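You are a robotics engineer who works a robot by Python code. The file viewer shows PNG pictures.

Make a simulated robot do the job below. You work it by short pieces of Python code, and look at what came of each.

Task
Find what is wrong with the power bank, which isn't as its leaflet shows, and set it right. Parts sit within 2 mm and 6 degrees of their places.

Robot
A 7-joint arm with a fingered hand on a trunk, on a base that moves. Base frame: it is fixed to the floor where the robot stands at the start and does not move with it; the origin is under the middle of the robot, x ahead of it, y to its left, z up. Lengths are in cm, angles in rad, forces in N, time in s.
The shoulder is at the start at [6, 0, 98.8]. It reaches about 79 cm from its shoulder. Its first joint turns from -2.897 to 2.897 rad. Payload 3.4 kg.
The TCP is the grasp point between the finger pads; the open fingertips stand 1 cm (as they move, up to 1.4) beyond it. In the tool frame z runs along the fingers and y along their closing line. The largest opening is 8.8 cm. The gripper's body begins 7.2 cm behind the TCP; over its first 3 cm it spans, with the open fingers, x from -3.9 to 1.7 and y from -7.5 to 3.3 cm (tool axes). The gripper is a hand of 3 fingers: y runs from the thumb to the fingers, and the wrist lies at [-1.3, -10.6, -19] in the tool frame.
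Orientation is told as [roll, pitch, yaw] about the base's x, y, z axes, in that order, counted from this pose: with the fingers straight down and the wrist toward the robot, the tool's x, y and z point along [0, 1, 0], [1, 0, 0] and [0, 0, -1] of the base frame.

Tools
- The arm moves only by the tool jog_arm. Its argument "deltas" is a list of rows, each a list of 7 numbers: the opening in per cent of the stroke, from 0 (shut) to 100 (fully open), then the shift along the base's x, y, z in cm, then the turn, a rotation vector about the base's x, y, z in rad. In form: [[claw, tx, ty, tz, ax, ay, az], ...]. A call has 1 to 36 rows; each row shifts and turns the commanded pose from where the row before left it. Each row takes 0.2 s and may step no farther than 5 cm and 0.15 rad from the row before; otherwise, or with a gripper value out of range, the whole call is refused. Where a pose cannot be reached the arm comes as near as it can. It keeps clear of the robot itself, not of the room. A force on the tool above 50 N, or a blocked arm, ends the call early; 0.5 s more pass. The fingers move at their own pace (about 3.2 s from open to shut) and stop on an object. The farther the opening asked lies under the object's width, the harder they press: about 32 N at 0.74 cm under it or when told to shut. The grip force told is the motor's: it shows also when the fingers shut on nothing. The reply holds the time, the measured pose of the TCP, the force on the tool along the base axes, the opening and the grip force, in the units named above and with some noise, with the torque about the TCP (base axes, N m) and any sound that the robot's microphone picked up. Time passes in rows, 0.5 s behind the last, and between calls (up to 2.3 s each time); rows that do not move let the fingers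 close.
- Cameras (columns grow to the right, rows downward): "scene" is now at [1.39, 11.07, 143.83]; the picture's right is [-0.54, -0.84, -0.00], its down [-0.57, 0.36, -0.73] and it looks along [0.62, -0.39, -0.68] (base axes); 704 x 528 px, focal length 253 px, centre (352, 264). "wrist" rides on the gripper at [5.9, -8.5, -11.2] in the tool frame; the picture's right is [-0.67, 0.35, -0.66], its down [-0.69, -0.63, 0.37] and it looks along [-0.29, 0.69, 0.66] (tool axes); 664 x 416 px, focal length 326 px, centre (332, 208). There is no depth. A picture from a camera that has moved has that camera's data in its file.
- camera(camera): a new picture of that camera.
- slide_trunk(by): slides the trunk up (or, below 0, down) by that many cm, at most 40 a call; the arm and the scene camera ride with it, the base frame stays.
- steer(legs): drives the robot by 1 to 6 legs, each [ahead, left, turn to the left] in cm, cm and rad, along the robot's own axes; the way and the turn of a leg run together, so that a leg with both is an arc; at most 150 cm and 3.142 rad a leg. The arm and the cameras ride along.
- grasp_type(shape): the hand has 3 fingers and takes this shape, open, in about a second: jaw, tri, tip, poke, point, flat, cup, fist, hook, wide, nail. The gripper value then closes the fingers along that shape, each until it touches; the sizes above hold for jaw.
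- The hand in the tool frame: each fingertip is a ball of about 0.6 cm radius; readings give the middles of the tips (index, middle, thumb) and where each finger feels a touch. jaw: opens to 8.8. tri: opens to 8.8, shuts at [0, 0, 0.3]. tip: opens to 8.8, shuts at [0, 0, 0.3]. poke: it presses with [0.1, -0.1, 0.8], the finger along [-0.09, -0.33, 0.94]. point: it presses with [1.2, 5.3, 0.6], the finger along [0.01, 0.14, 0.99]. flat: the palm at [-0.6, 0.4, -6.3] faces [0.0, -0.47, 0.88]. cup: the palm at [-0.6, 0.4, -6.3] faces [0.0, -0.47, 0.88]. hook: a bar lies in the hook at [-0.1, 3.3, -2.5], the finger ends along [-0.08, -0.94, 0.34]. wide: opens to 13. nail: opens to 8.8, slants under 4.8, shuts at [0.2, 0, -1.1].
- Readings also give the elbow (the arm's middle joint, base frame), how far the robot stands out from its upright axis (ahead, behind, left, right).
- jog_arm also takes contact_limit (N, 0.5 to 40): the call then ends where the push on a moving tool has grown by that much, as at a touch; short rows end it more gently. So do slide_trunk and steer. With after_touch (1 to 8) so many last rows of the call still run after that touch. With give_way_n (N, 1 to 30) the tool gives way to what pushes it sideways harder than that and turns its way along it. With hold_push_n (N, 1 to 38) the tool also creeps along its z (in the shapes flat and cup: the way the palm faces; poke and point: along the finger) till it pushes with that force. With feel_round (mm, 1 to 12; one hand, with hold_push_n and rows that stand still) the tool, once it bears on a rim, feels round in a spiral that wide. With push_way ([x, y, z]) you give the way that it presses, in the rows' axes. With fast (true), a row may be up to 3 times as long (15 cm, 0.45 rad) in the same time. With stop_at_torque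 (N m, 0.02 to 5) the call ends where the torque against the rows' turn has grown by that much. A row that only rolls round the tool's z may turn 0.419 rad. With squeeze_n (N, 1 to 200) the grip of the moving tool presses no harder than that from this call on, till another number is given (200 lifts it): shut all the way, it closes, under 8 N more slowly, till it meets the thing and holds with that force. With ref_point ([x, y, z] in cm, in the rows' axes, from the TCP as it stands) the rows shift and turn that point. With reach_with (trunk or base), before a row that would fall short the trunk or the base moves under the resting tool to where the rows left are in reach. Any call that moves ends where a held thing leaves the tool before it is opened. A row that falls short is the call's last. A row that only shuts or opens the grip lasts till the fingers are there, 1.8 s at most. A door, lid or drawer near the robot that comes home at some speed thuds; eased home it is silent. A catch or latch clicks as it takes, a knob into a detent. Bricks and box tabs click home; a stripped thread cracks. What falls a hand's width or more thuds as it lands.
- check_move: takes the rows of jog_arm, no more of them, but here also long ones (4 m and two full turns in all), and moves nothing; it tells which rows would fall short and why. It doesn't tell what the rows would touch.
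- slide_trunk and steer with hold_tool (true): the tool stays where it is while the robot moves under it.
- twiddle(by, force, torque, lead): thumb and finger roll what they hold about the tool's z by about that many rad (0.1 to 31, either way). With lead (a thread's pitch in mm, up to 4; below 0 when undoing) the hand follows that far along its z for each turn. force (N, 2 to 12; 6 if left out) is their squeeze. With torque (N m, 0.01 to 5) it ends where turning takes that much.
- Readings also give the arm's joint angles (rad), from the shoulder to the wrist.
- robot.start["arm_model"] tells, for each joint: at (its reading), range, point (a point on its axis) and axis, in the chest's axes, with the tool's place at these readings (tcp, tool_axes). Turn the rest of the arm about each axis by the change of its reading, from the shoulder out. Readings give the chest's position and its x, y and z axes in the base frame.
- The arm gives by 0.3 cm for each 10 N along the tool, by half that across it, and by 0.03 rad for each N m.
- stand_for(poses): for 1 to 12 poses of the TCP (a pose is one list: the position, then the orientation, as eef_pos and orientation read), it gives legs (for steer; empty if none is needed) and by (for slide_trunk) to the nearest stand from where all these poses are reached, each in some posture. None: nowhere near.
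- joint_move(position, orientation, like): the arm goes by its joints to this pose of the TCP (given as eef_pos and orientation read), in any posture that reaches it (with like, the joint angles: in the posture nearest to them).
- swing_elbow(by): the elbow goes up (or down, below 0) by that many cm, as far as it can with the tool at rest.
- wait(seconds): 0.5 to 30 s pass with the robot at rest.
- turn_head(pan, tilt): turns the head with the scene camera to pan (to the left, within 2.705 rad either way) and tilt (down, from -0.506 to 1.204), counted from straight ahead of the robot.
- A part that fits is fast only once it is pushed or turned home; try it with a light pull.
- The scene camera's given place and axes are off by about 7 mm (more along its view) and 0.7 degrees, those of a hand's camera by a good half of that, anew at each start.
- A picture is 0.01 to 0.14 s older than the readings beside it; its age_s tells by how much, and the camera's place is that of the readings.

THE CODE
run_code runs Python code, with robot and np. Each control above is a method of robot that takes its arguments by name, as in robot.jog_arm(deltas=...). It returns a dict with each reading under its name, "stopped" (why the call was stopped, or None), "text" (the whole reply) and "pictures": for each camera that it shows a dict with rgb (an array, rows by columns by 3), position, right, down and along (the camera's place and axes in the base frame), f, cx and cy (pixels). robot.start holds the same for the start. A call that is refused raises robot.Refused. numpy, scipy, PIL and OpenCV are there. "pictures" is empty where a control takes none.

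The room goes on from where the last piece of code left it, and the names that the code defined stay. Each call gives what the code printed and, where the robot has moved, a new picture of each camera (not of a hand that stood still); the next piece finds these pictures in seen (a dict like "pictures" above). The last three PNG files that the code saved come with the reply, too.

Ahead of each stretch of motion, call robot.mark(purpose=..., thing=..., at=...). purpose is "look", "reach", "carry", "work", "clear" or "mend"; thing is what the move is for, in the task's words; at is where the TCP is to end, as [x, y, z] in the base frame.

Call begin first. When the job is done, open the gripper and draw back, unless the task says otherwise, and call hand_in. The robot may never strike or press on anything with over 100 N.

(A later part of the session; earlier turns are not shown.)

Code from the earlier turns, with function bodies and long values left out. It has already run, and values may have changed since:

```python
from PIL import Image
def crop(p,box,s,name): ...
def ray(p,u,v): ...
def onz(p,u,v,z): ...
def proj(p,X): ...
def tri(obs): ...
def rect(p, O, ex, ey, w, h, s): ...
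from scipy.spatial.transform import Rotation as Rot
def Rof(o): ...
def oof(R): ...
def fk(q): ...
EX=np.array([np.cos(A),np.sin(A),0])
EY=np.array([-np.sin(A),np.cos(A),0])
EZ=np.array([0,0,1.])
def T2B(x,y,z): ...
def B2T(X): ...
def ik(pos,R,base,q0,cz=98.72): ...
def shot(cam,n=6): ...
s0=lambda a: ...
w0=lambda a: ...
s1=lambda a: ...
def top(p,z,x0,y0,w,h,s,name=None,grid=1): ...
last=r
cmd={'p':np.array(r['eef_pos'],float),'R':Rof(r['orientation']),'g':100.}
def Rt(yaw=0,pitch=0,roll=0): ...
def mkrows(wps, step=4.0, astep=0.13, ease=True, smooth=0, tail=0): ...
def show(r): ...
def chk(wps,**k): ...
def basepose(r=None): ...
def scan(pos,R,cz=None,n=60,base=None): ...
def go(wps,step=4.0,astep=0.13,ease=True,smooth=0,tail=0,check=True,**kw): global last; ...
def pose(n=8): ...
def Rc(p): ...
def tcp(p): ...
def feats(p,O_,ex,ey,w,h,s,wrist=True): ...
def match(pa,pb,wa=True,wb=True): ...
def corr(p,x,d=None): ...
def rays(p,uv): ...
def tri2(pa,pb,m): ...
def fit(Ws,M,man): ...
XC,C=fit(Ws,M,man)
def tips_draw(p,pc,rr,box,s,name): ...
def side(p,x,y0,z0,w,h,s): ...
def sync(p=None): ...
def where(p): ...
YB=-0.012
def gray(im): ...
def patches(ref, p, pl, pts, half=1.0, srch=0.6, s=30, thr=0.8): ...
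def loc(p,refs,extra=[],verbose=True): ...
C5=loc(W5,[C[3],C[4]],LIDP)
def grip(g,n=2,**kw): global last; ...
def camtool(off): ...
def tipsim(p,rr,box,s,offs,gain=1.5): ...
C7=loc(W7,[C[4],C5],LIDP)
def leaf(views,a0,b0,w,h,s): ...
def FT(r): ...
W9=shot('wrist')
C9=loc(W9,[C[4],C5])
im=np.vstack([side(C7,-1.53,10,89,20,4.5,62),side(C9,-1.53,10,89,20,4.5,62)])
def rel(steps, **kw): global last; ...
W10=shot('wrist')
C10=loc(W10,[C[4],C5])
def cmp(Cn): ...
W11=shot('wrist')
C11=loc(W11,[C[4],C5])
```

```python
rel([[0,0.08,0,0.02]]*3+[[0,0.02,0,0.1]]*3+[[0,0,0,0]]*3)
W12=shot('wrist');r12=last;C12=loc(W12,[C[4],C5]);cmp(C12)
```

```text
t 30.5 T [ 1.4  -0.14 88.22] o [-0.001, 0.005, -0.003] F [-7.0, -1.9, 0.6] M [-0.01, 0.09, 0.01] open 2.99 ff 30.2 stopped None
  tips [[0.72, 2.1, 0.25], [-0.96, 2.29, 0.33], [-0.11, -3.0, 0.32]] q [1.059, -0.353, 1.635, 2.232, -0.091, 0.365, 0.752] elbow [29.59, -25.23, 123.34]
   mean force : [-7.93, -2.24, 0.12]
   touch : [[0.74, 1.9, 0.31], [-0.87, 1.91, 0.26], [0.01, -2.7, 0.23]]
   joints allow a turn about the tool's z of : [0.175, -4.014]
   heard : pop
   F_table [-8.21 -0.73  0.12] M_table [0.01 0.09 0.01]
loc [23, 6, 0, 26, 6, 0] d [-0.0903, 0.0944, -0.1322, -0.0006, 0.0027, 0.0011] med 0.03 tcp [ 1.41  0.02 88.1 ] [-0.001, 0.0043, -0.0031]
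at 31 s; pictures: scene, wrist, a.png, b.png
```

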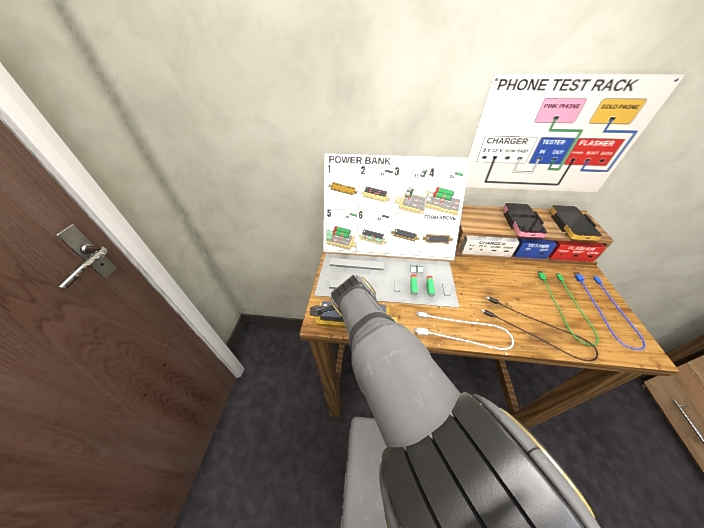

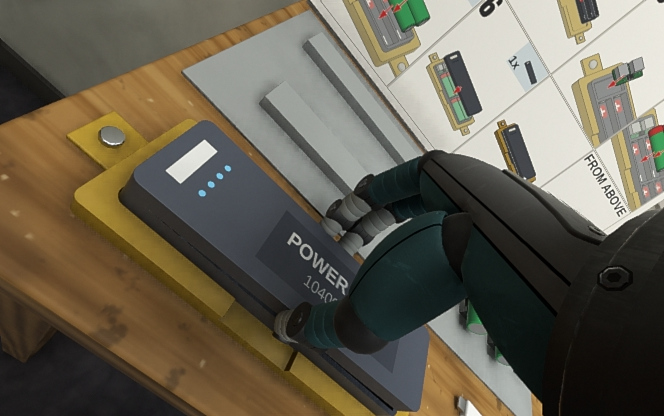

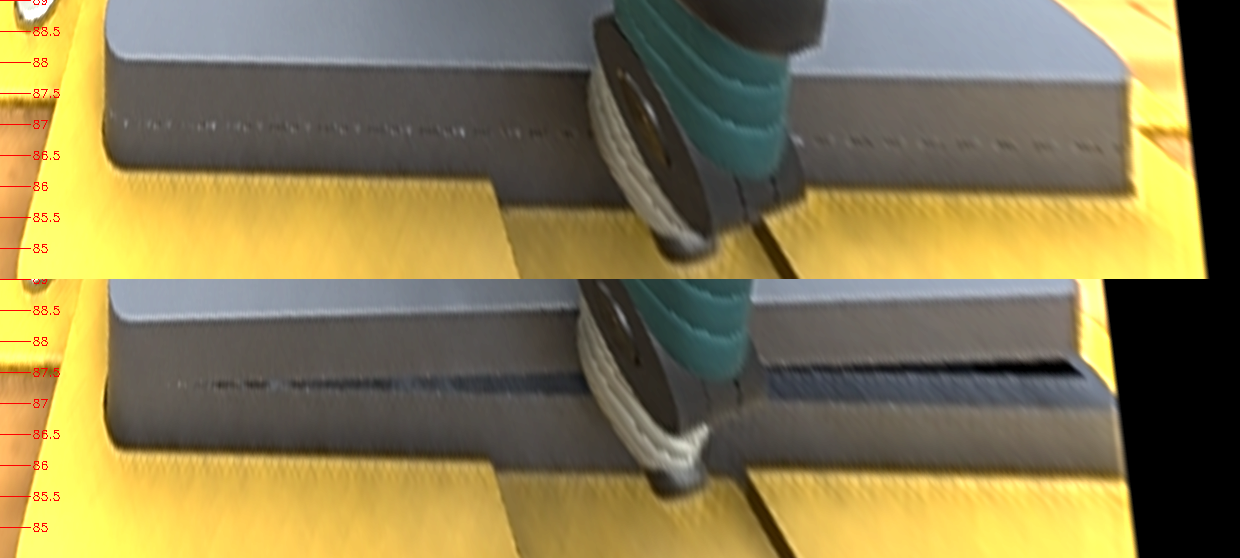

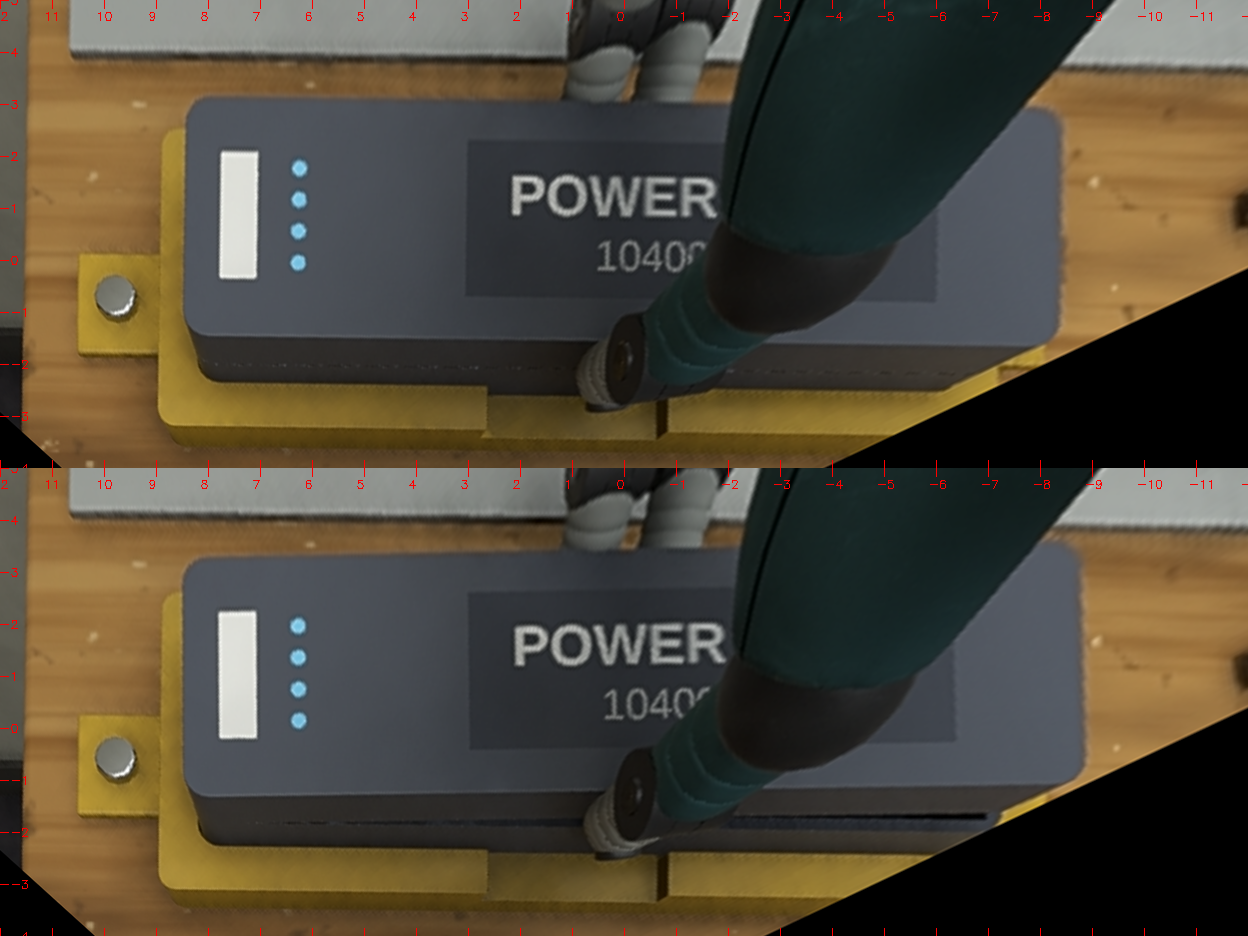

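```python
robot.mark(purpose="carry",thing="power bank lid",at=list(T2B(11.2,1.9,86.9)))
rel([[0,-0.2,0,0.03],[0,-0.2,0,0.05],[0,-0.1,0,0.15],[0,0,0,0.3],[0,0,0,0.4],[0,0,0,0.6],[0,0,0,0.8],[0,0,0,0.5],[0,0,0,0],[0,0,0,0]],squeeze_n=18)
W13=shot('wrist');r13=last;C13=loc(W13,[C[4],C5])
crop(W13,(60,80,460,416),3,'a.png')
```

```text
t 32.6 T [ 1.25 -0.27 91.04] o [0.0, -0.002, -0.003] F [-0.1, 0.3, -0.4] M [0.01, 0.03, -0.03] open 3.39 ff 18.3 stopped None
  tips [[0.55, 2.37, 0.36], [-0.9, 2.46, 0.35], [0.12, -2.95, 0.2]] q [0.845, -0.333, 1.414, 2.215, -0.101, 0.447, 0.731] elbow [28.52, -26.95, 123.6]
   mean force : [0.01, -0.14, -0.09]
   touch : [[0.58, 2.17, 0.38], [-0.92, 2.09, 0.39], [0.16, -2.52, 0.25]]
   joints allow a turn about the tool's z of : [0.175, -0.349]
   F_table [-0.02 -0.14 -0.09] M_table [ 0.02  0.03 -0.03]
loc [37, 8, 0, 22, 6, 0] d [-0.024, 0.0884, -0.095, -0.0023, 0.0017, -0.0004] med 0.05 tcp [ 1.16 -0.11 90.87] [0.0, -0.0006, -0.0033]
at 33 s; pictures: scene, wrist, a.png
```

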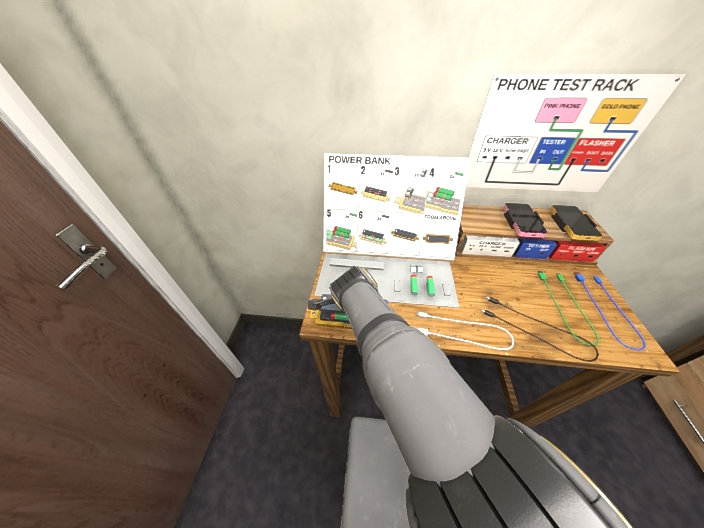

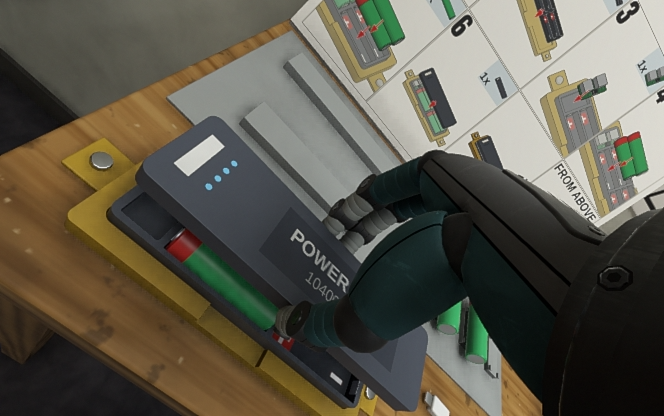

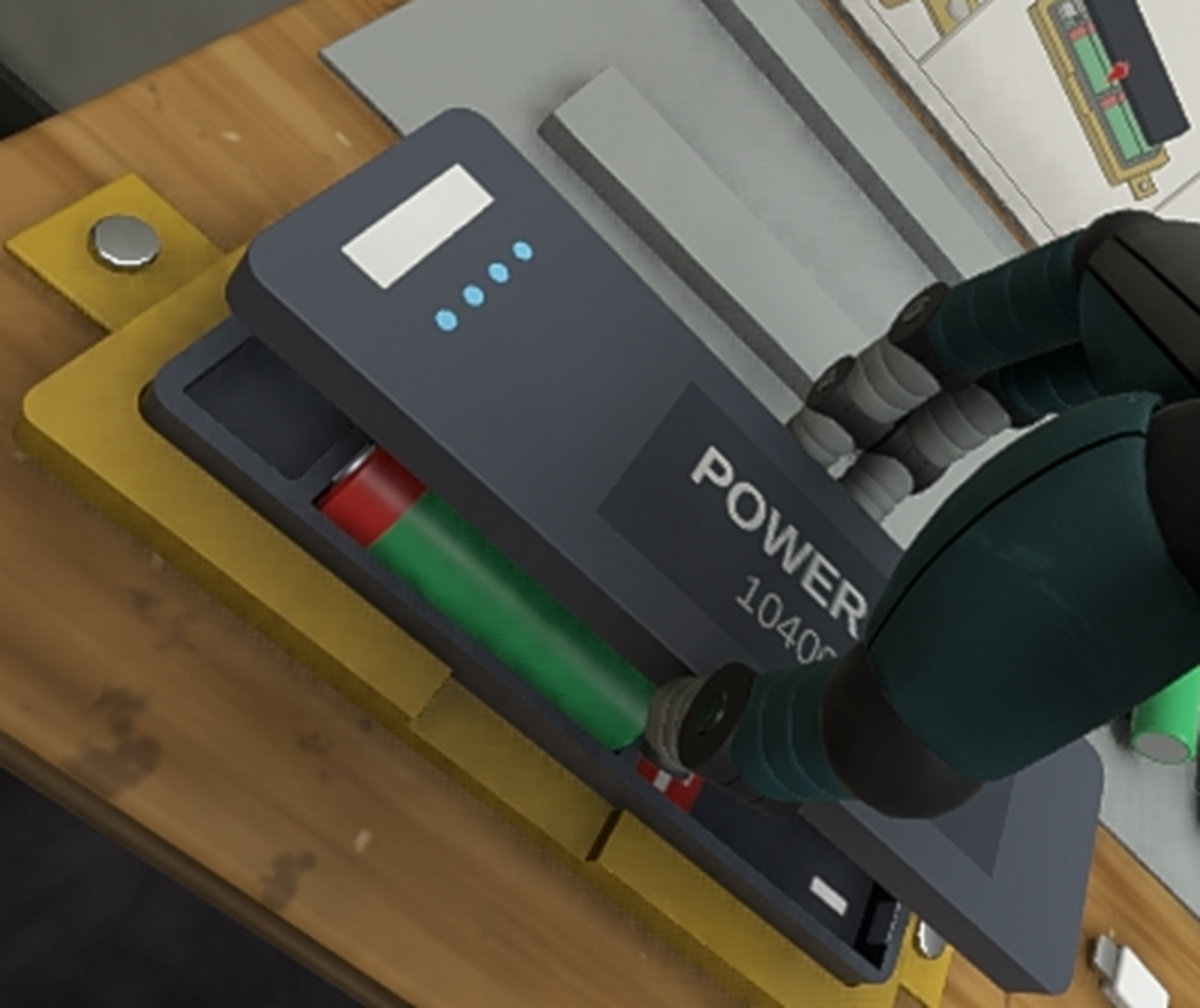

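```python
Image.fromarray(np.vstack([top(q,85.73,15,12,24,7,52) for q in (C[3],C[4],C13)])).save('a.png')
Image.fromarray(top(C13,87.91+3.03,5,12,24,9,52)).save('b.png')
```

```text
at 33 s; pictures: a.png, b.png
```

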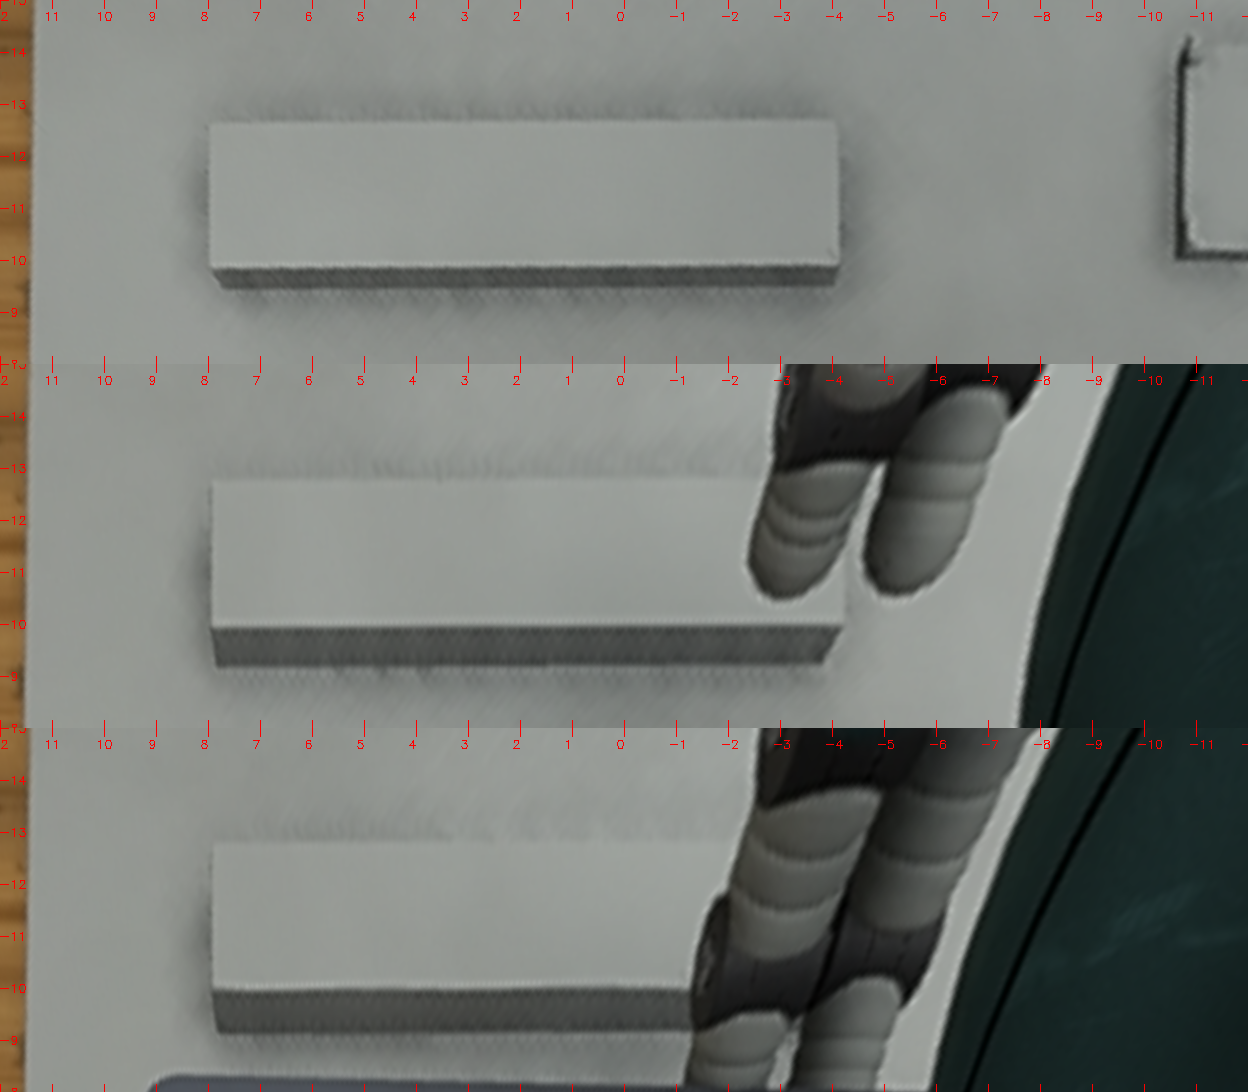

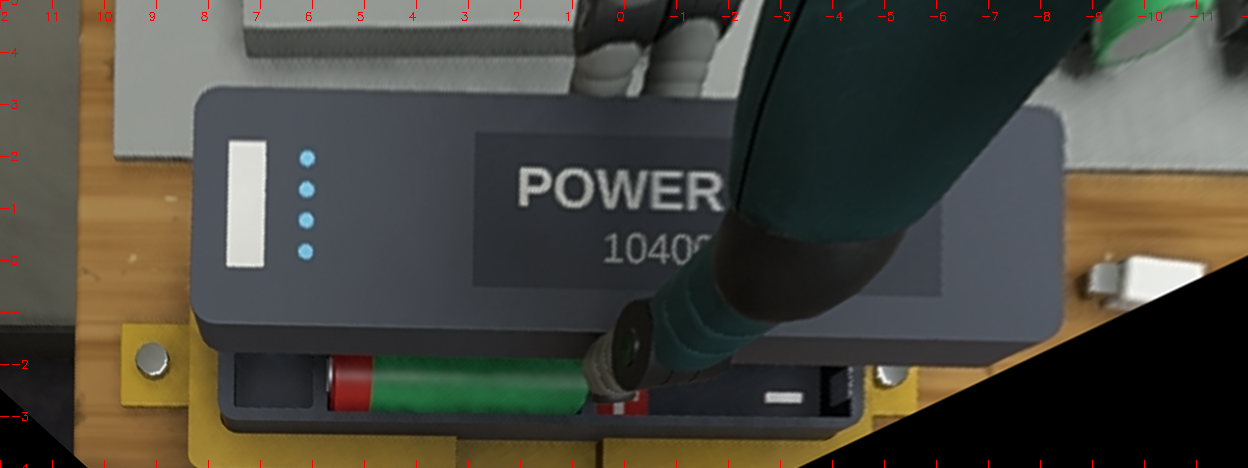

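```python
cmd['p']=C13['tcp'].copy()
go([(T2B(4.2,0.2,92.0),Rt(0),0)],step=2.5)
W14=shot('wrist');r14=last;C14=loc(W14,[C[4],C5,C13])
go([(T2B(10.8,1.9,90.5),Rt(0.02),0),(T2B(11.4,2.0,88.2),Rt(0.02),0)],step=2.5,smooth=1)
W15=shot('wrist');S15=shot('scene');r15=last;C15=loc(W15,[C[3],C[4],C13])
crop(W14,(0,130,400,416),3,'a.png')
Image.fromarray(np.vstack([top(q,86.88,5,12,24,9,52) for q in (C13,C14)])).save('b.png')
```

```text
t 33.6 T [ 4.13  0.05 92.17] o [-0.002, 0.0, -0.003] F [-0.9, -0.4, 0.2] M [0.0, -0.01, -0.02] open 3.39 ff 18.6 stopped None
  tips [[0.55, 2.37, 0.36], [-0.9, 2.46, 0.35], [0.12, -2.95, 0.2]] q [1.117, -0.293, 1.635, 2.091, -0.119, 0.485, 0.693] elbow [31.01, -26.55, 123.61]
   touch : [[0.6, 2.1, 0.36], [-0.92, 2.09, 0.34], [0.04, -2.5, 0.17]]
   joints allow a turn about the tool's z of : [2.269, -3.142]
loc [39, 0, 0, 19, 0, 0, 35, 0, 0] d [-0.1882, 0.0443, 0.002, -0.0008, 0.0008, -0.0007] med 0.03 tcp [ 4.19  0.18 92.15] [-0.0007, 0.0004, -0.003]
t 35.4 T [11.31  2.06 88.23] o [0.0, 0.002, 0.018] F [-0.6, -0.4, -0.6] M [0.02, 0.0, -0.02] open 3.39 ff 17.8 stopped None
  tips [[0.55, 2.37, 0.36], [-0.9, 2.46, 0.35], [-0.02, -2.89, 0.14]] q [1.81, -0.511, 2.215, 1.834, 0.183, 0.417, 0.422] elbow [36.4, -20.29, 120.48]
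   touch : [[0.52, 2.12, 0.35], [-0.89, 2.1, 0.41], [0.0, -2.51, 0.16]]
   joints allow a turn about the tool's z of : [1.745, -0.175]
loc [17, 0, 0, 16, 0, 0, 14, 0, 0] d [-0.0664, 0.0048, -0.1621, -0.0006, 0.0006, 0.0015] med 0.05 tcp [11.29  2.2  88.21] [0.0016, 0.0045, 0.0189]
at 35 s; pictures: scene, wrist, a.png, b.png
```

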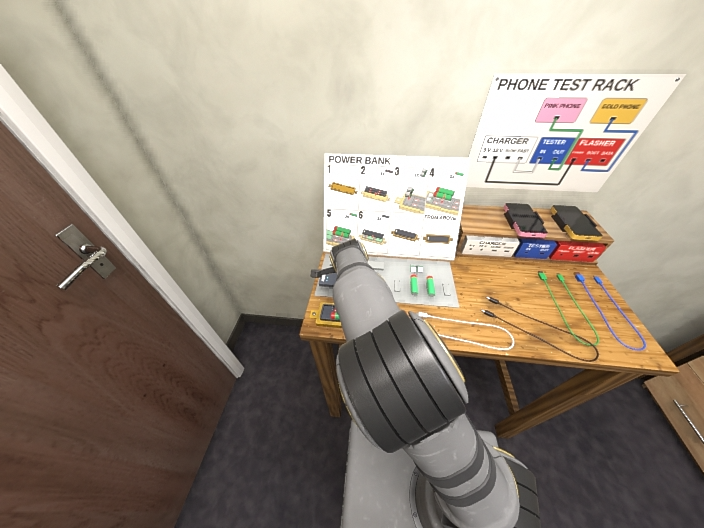

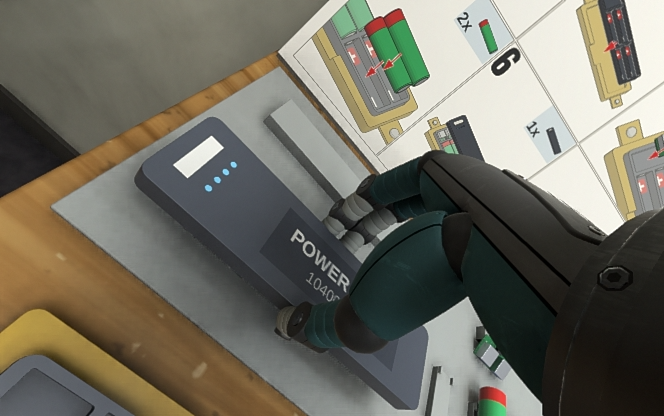

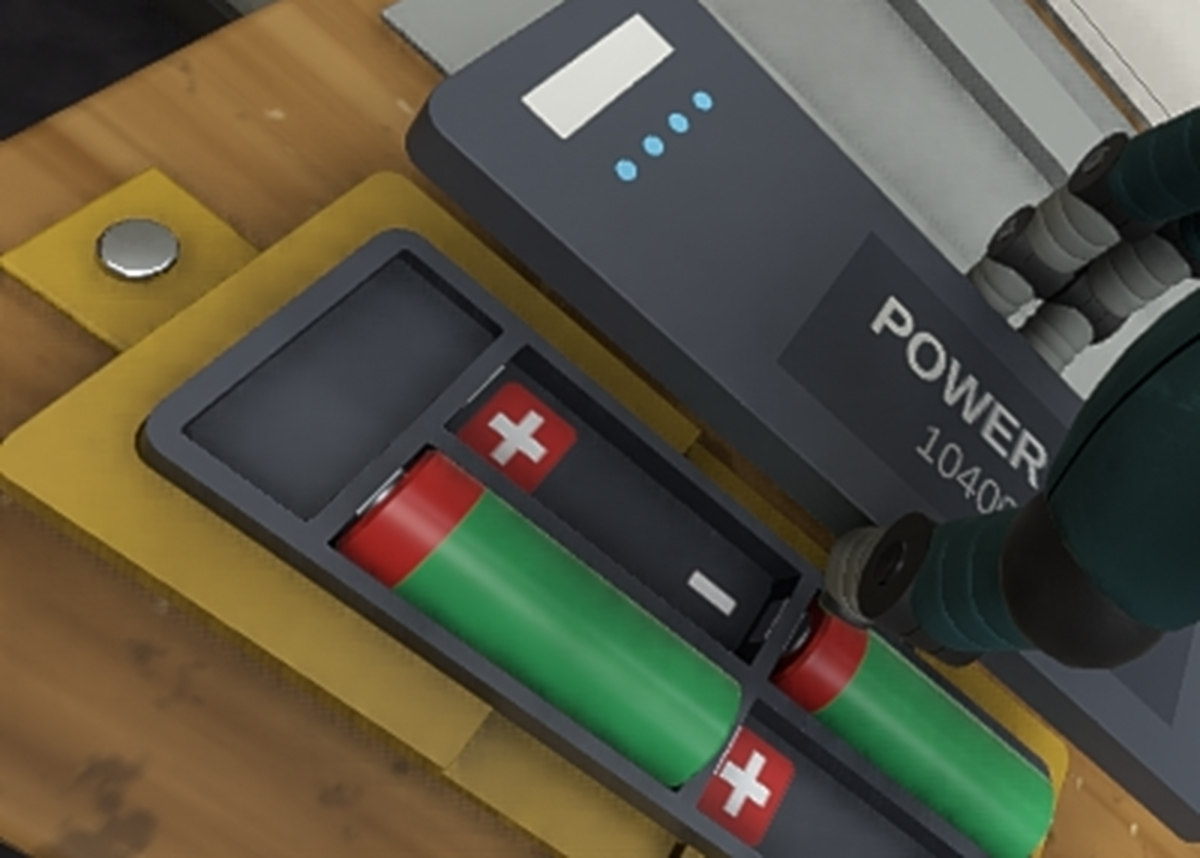

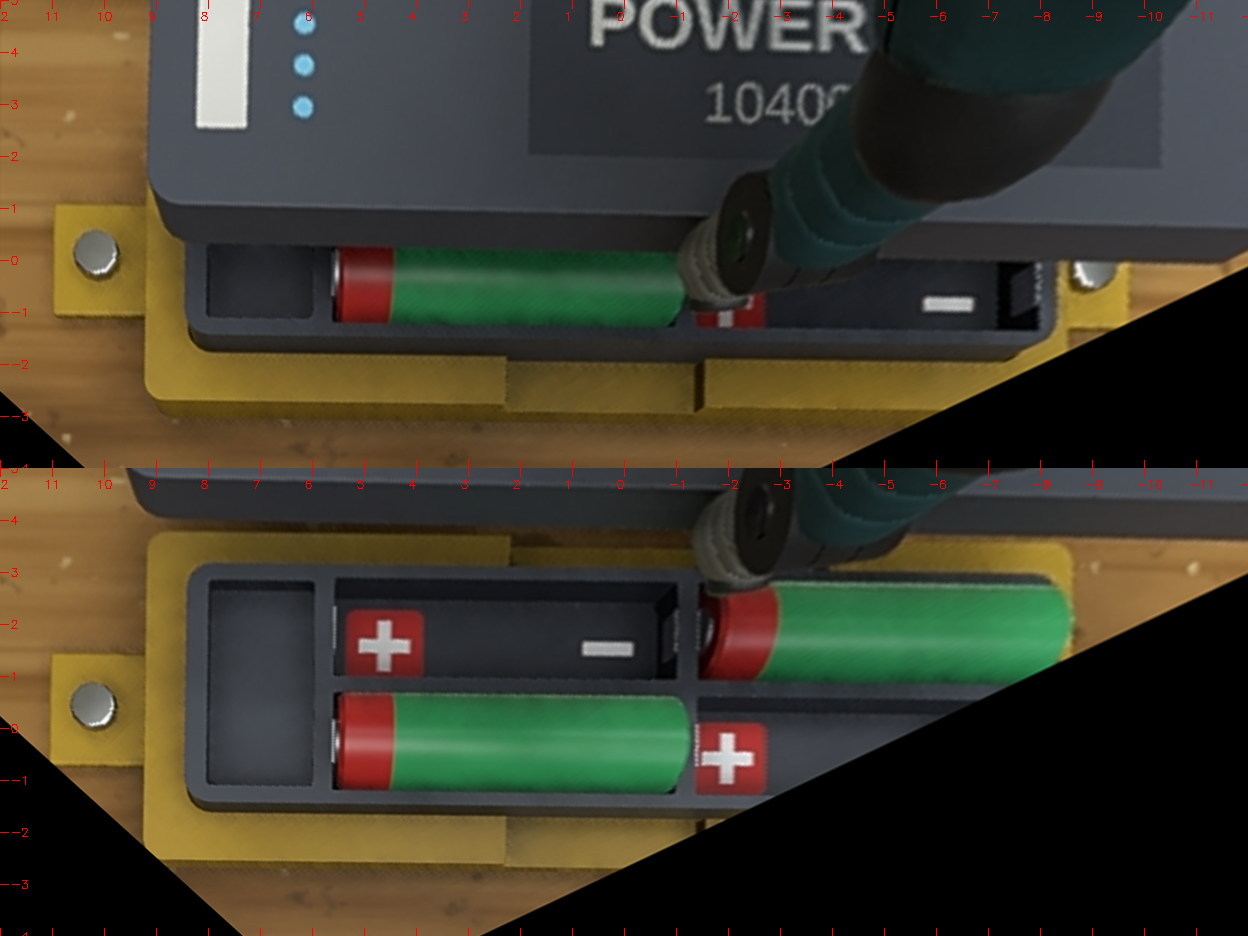

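```python
go([(T2B(11.5,1.85,87.2),Rt(0.02),0),(T2B(11.5,1.85,85.9),Rt(0.02),0)],step=0.3,contact_limit=2.5);FT(last)
W16=shot('wrist');r16=last;C16=loc(W16,[C[3],C[4],C15])
crop(W16,(60,80,460,416),3,'a.png')
```

```text
t 38.0 T [11.53  1.95 86.3 ] o [0.003, 0.001, 0.02] F [-0.3, 0.0, -0.4] M [0.0, 0.0, -0.02] open 3.38 ff 18.3 stopped stopped in row 10: the force on the tool changed by as much as was asked; the commanded pose now lies on the row's line, as far along as the tool got
  tips [[0.53, 2.43, 0.4], [-0.9, 2.46, 0.35], [-0.02, -2.89, 0.14]] q [1.85, -0.543, 2.255, 1.848, 0.218, 0.365, 0.401] elbow [37.05, -19.88, 120.03]
   touch : [[0.61, 2.11, 0.4], [-0.95, 2.12, 0.38], [0.04, -2.5, 0.22]]
   joints allow a turn about the tool's z of : [1.92, -0.175]
   stopped in row 10 : the force on the tool changed by as much as was asked; the commanded pose now lies on the row's line, as far along as the tool got
   F_table [-0.29  0.06 -0.4 ] M_table [ 0.    0.   -0.02]
loc [14, 0, 0, 14, 0, 0, 12, 0, 0] d [-0.1298, 0.0273, -0.0705, 0.0005, 0.0012, 0.0002] med 0.06 tcp [11.53  1.97 86.32] [0.0023, 0.0012, 0.0198]
at 38 s; pictures: scene, wrist, a.png
```

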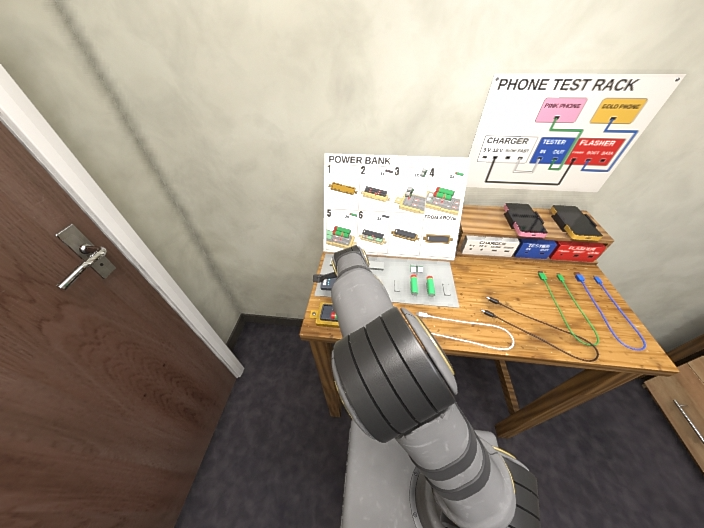

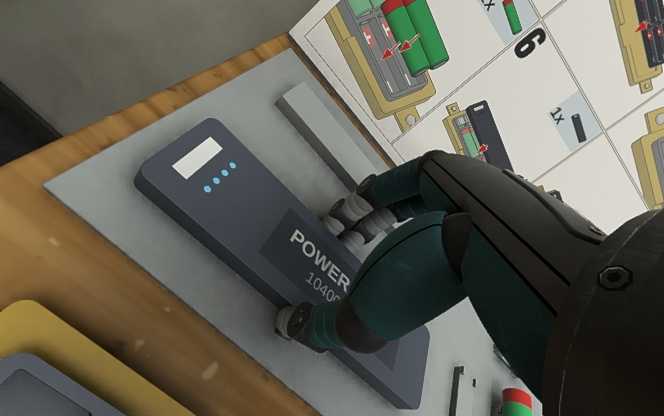

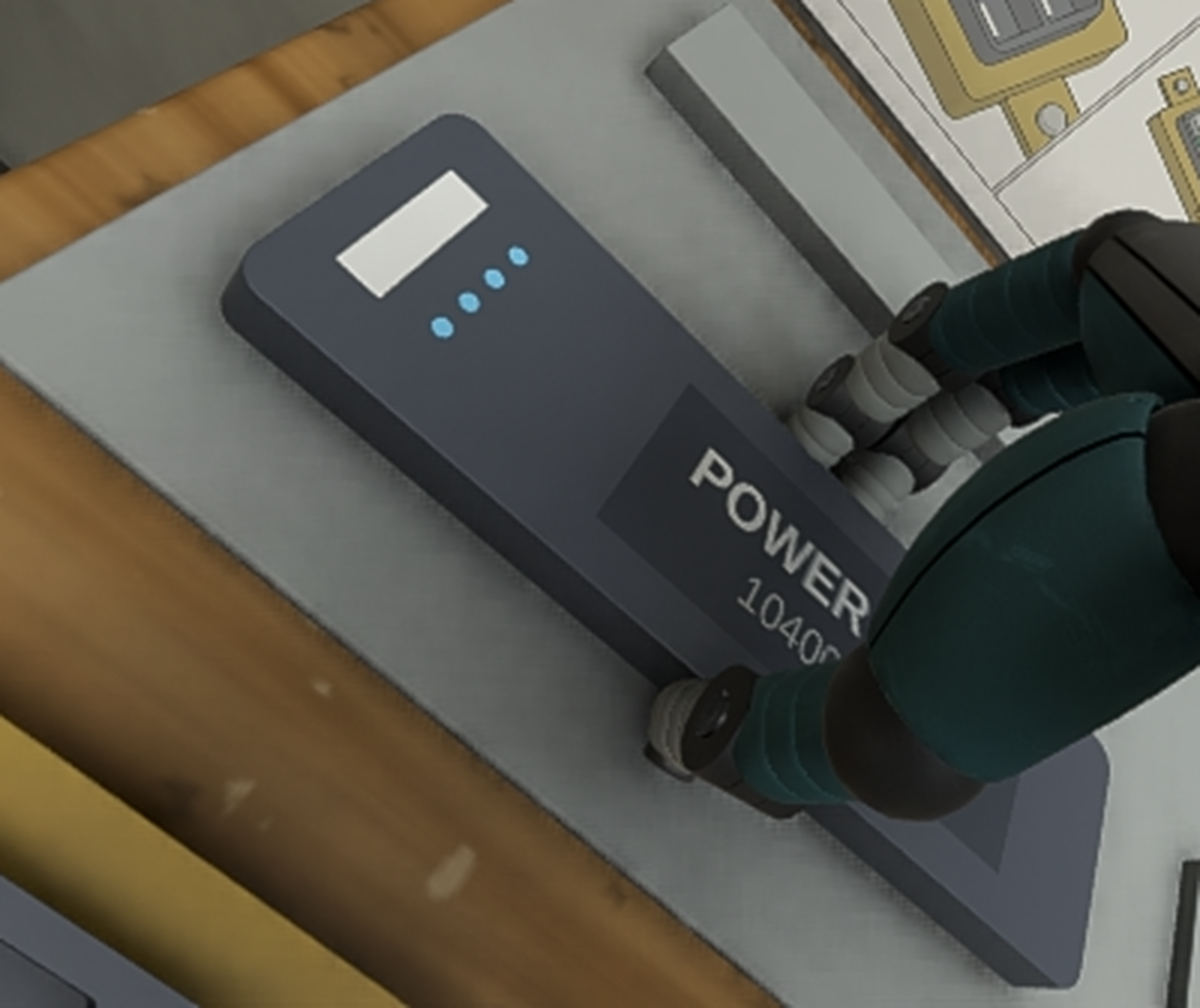

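```python
def zoom(q,X,half,s,gain=1.0):
    u,v=proj(q,X);box=(int(u-half),int(v-half),int(u-half)+2*half,int(v-half)+2*half)
    im=np.array(Image.fromarray(np.asarray(q['rgb']).astype(np.uint8)).crop(box).resize((2*half*s,2*half*s),Image.BICUBIC))
    return np.clip(im*gain,0,255).astype(np.uint8),box
ims=[];
for q in (C[2],C[3],C15,C14):
    im,b=zoom(q,T2B(18.3,-17.3,86.5),25,12);ims.append(im);print(b,B2T(q['position']))
Image.fromarray(np.vstack([np.hstack(ims[:2]),np.hstack(ims[2:])])).save('a.png')
Image.fromarray(np.clip(top(C14,86.88,4,9.5,12,6.5,104,grid=1)*1.7,0,255).astype(np.uint8)).save('b.png')
Image.fromarray(leaf([C[3],C[4],C13,C14],1,-14.5,9.5,9.5,120)).save('c.png')
```

```text
(209, 50, 259, 100) [-16.82 -25.23 115.73]
(323, 246, 373, 296) [ -3.29  -0.73 111.98]
(474, 338, 524, 388) [ 2.29  8.1  99.95]
(424, 259, 474, 309) [ -4.73   6.29 103.85]
at 38 s; pictures: a.png, b.png, c.png
```

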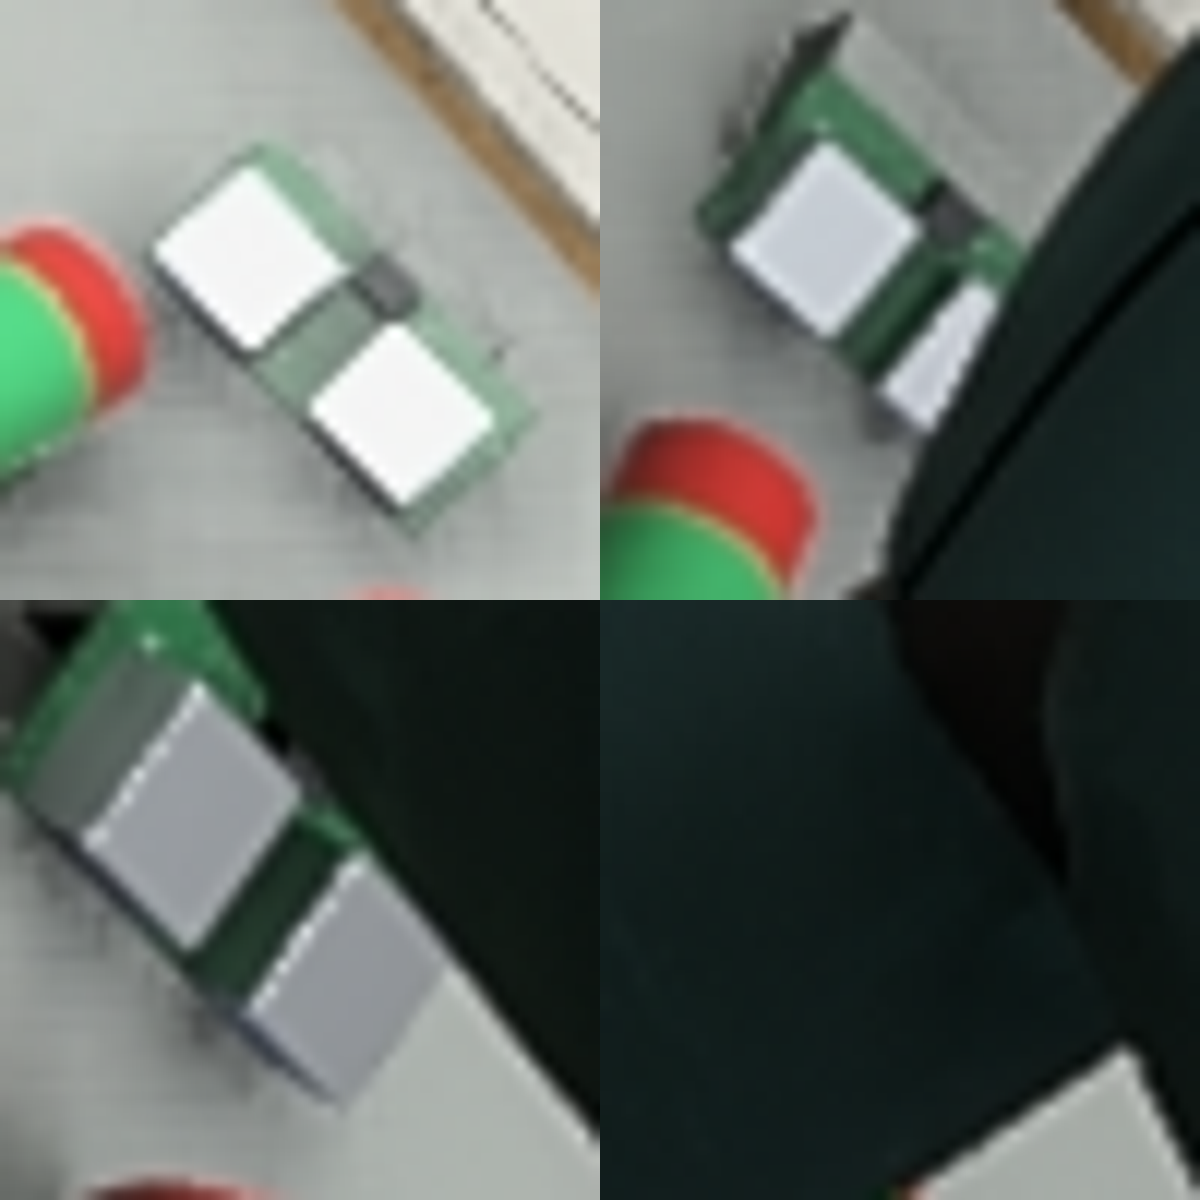

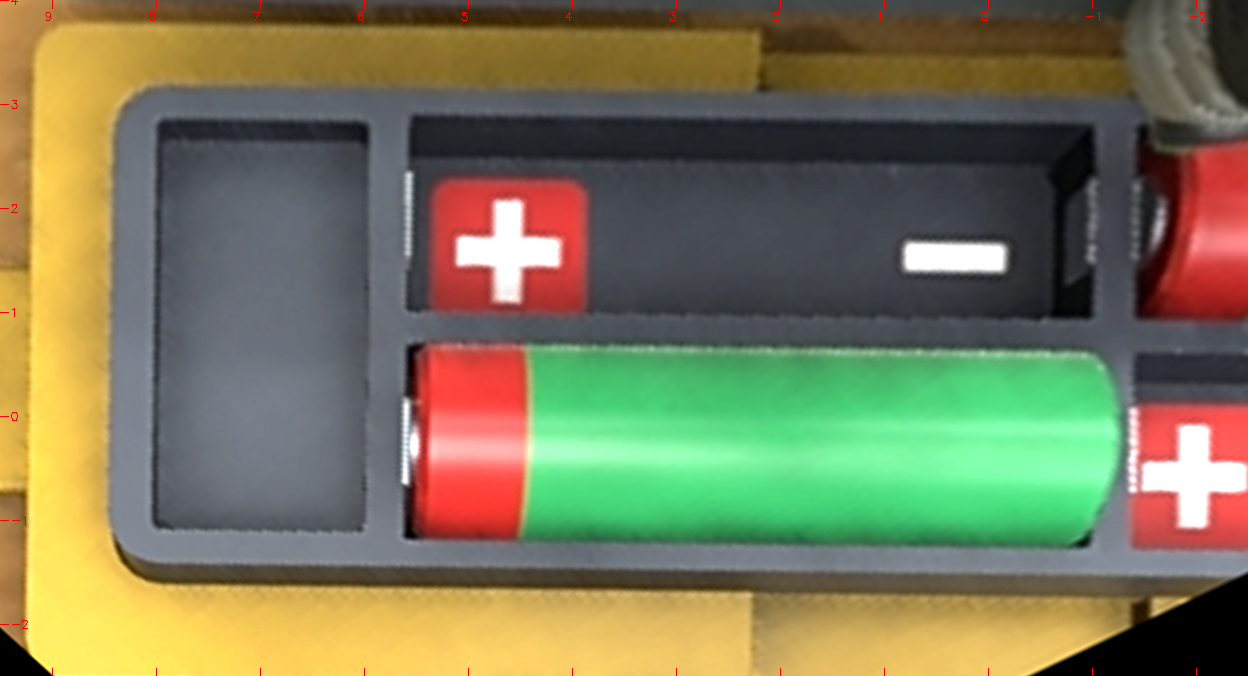

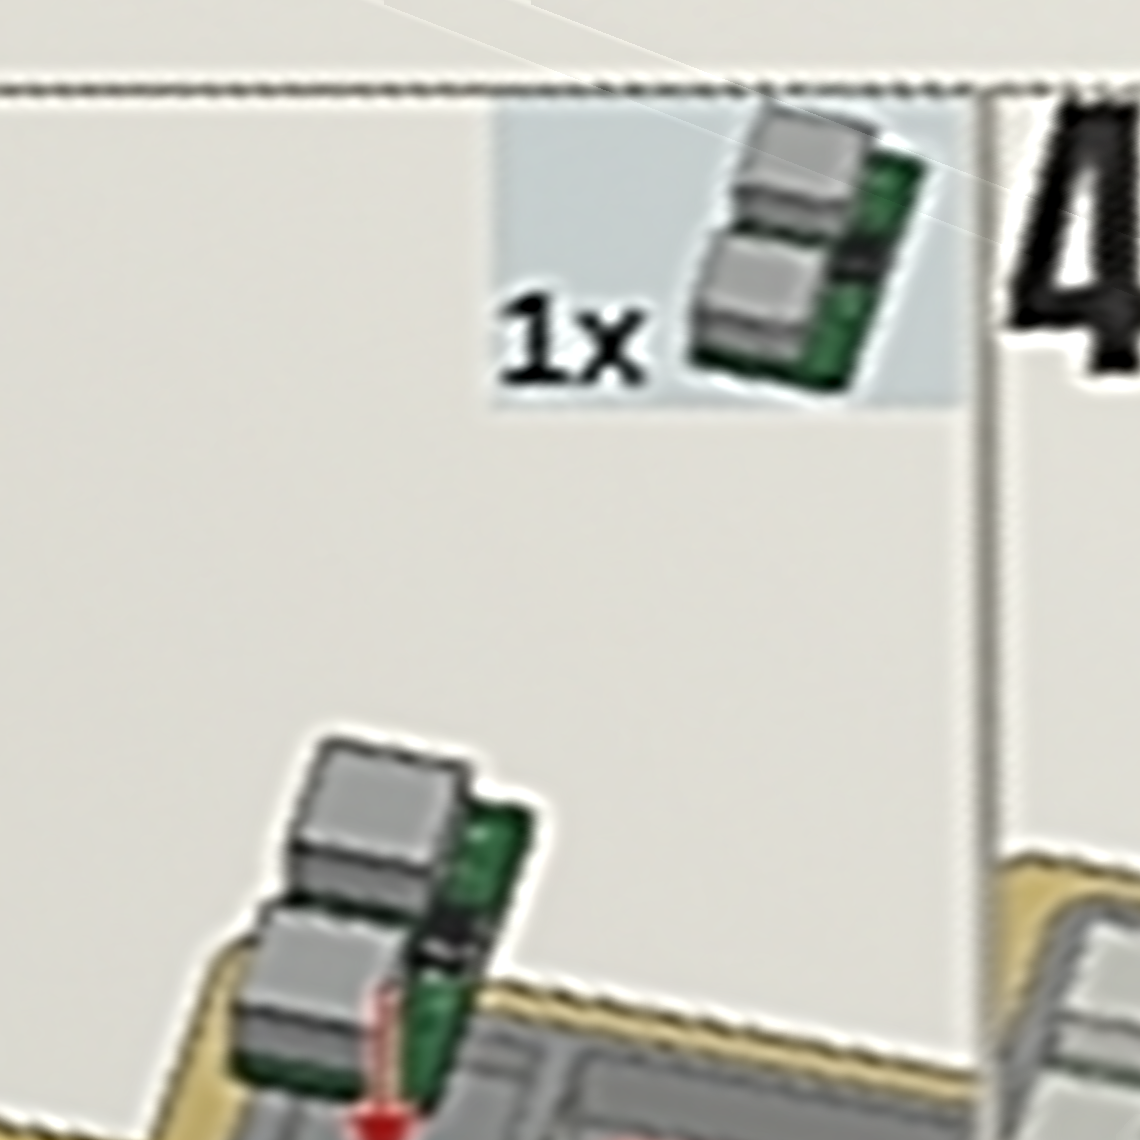

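```python
f2=lambda a:(C[2],209+a[0]/12,50+a[1]/12);f3=lambda a:(C[3],323+a[0]/12,246+a[1]/12);f15=lambda a:(C15,474+a[0]/12,338+a[1]/12)
for n,o in [('La',[f2((150,255)),f3((130,248)),f15((80,240))]),('Lb',[f2((250,162)),f3((222,138)),f15((198,78))]),('Lc',[f2((348,268)),f3((322,232)),f15((303,192))]),('Ld',[f2((250,355)),f3((225,340)),f15((188,352))]),
('Ra',[f2((307,410)),f3((280,392)),f15((242,415))]),('Rb',[f2((400,322)),f3((375,278)),f15((355,255))]),('Rc',[f2((497,420)),f15((447,365))]),('Rd',[f2((402,508)),f15((342,503))]),('pcbFarL',[f2((262,140)),f3((222,60))]),('pcbNearL',[f3((95,212)),f15((0,160))]),('chip',[f2((388,283)),f3((350,213))])]:
    X,e=tri(o);print(n,B2T(X),np.array(e))
Image.fromarray(np.vstack([np.hstack([top(q,z,22,-13,8,7,52) for q in (C[2],C[3],C15)]) for z in (86.9,86.2,85.95)])).save('a.png')
```

```text
La [ 17.93 -15.84  85.72] [0.05 0.05 0.02]
Lb [ 19.06 -15.81  86.55] [0.04 0.03 0.01]
Lc [ 19.07 -17.2   86.56] [0.02 0.01 0.01]
Ld [ 17.93 -17.19  85.75] [0.03 0.03 0.02]
Ra [ 17.94 -17.97  85.75] [0.01 0.02 0.03]
Rb [ 19.08 -17.94  86.56] [0.02 0.02 0.04]
Rc [ 19.1  -19.31  86.55] [0.07 0.07]
Rd [ 18.04 -19.3   85.73] [0.02 0.02]
pcbFarL [ 19.96 -15.58  86.24] [0.04 0.04]
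pcbNearL [ 18.39 -15.6   85.27] [0.01 0.01]
chip [ 19.62 -17.5   86.4 ] [0. 0.]
at 38 s; pictures: a.png
```

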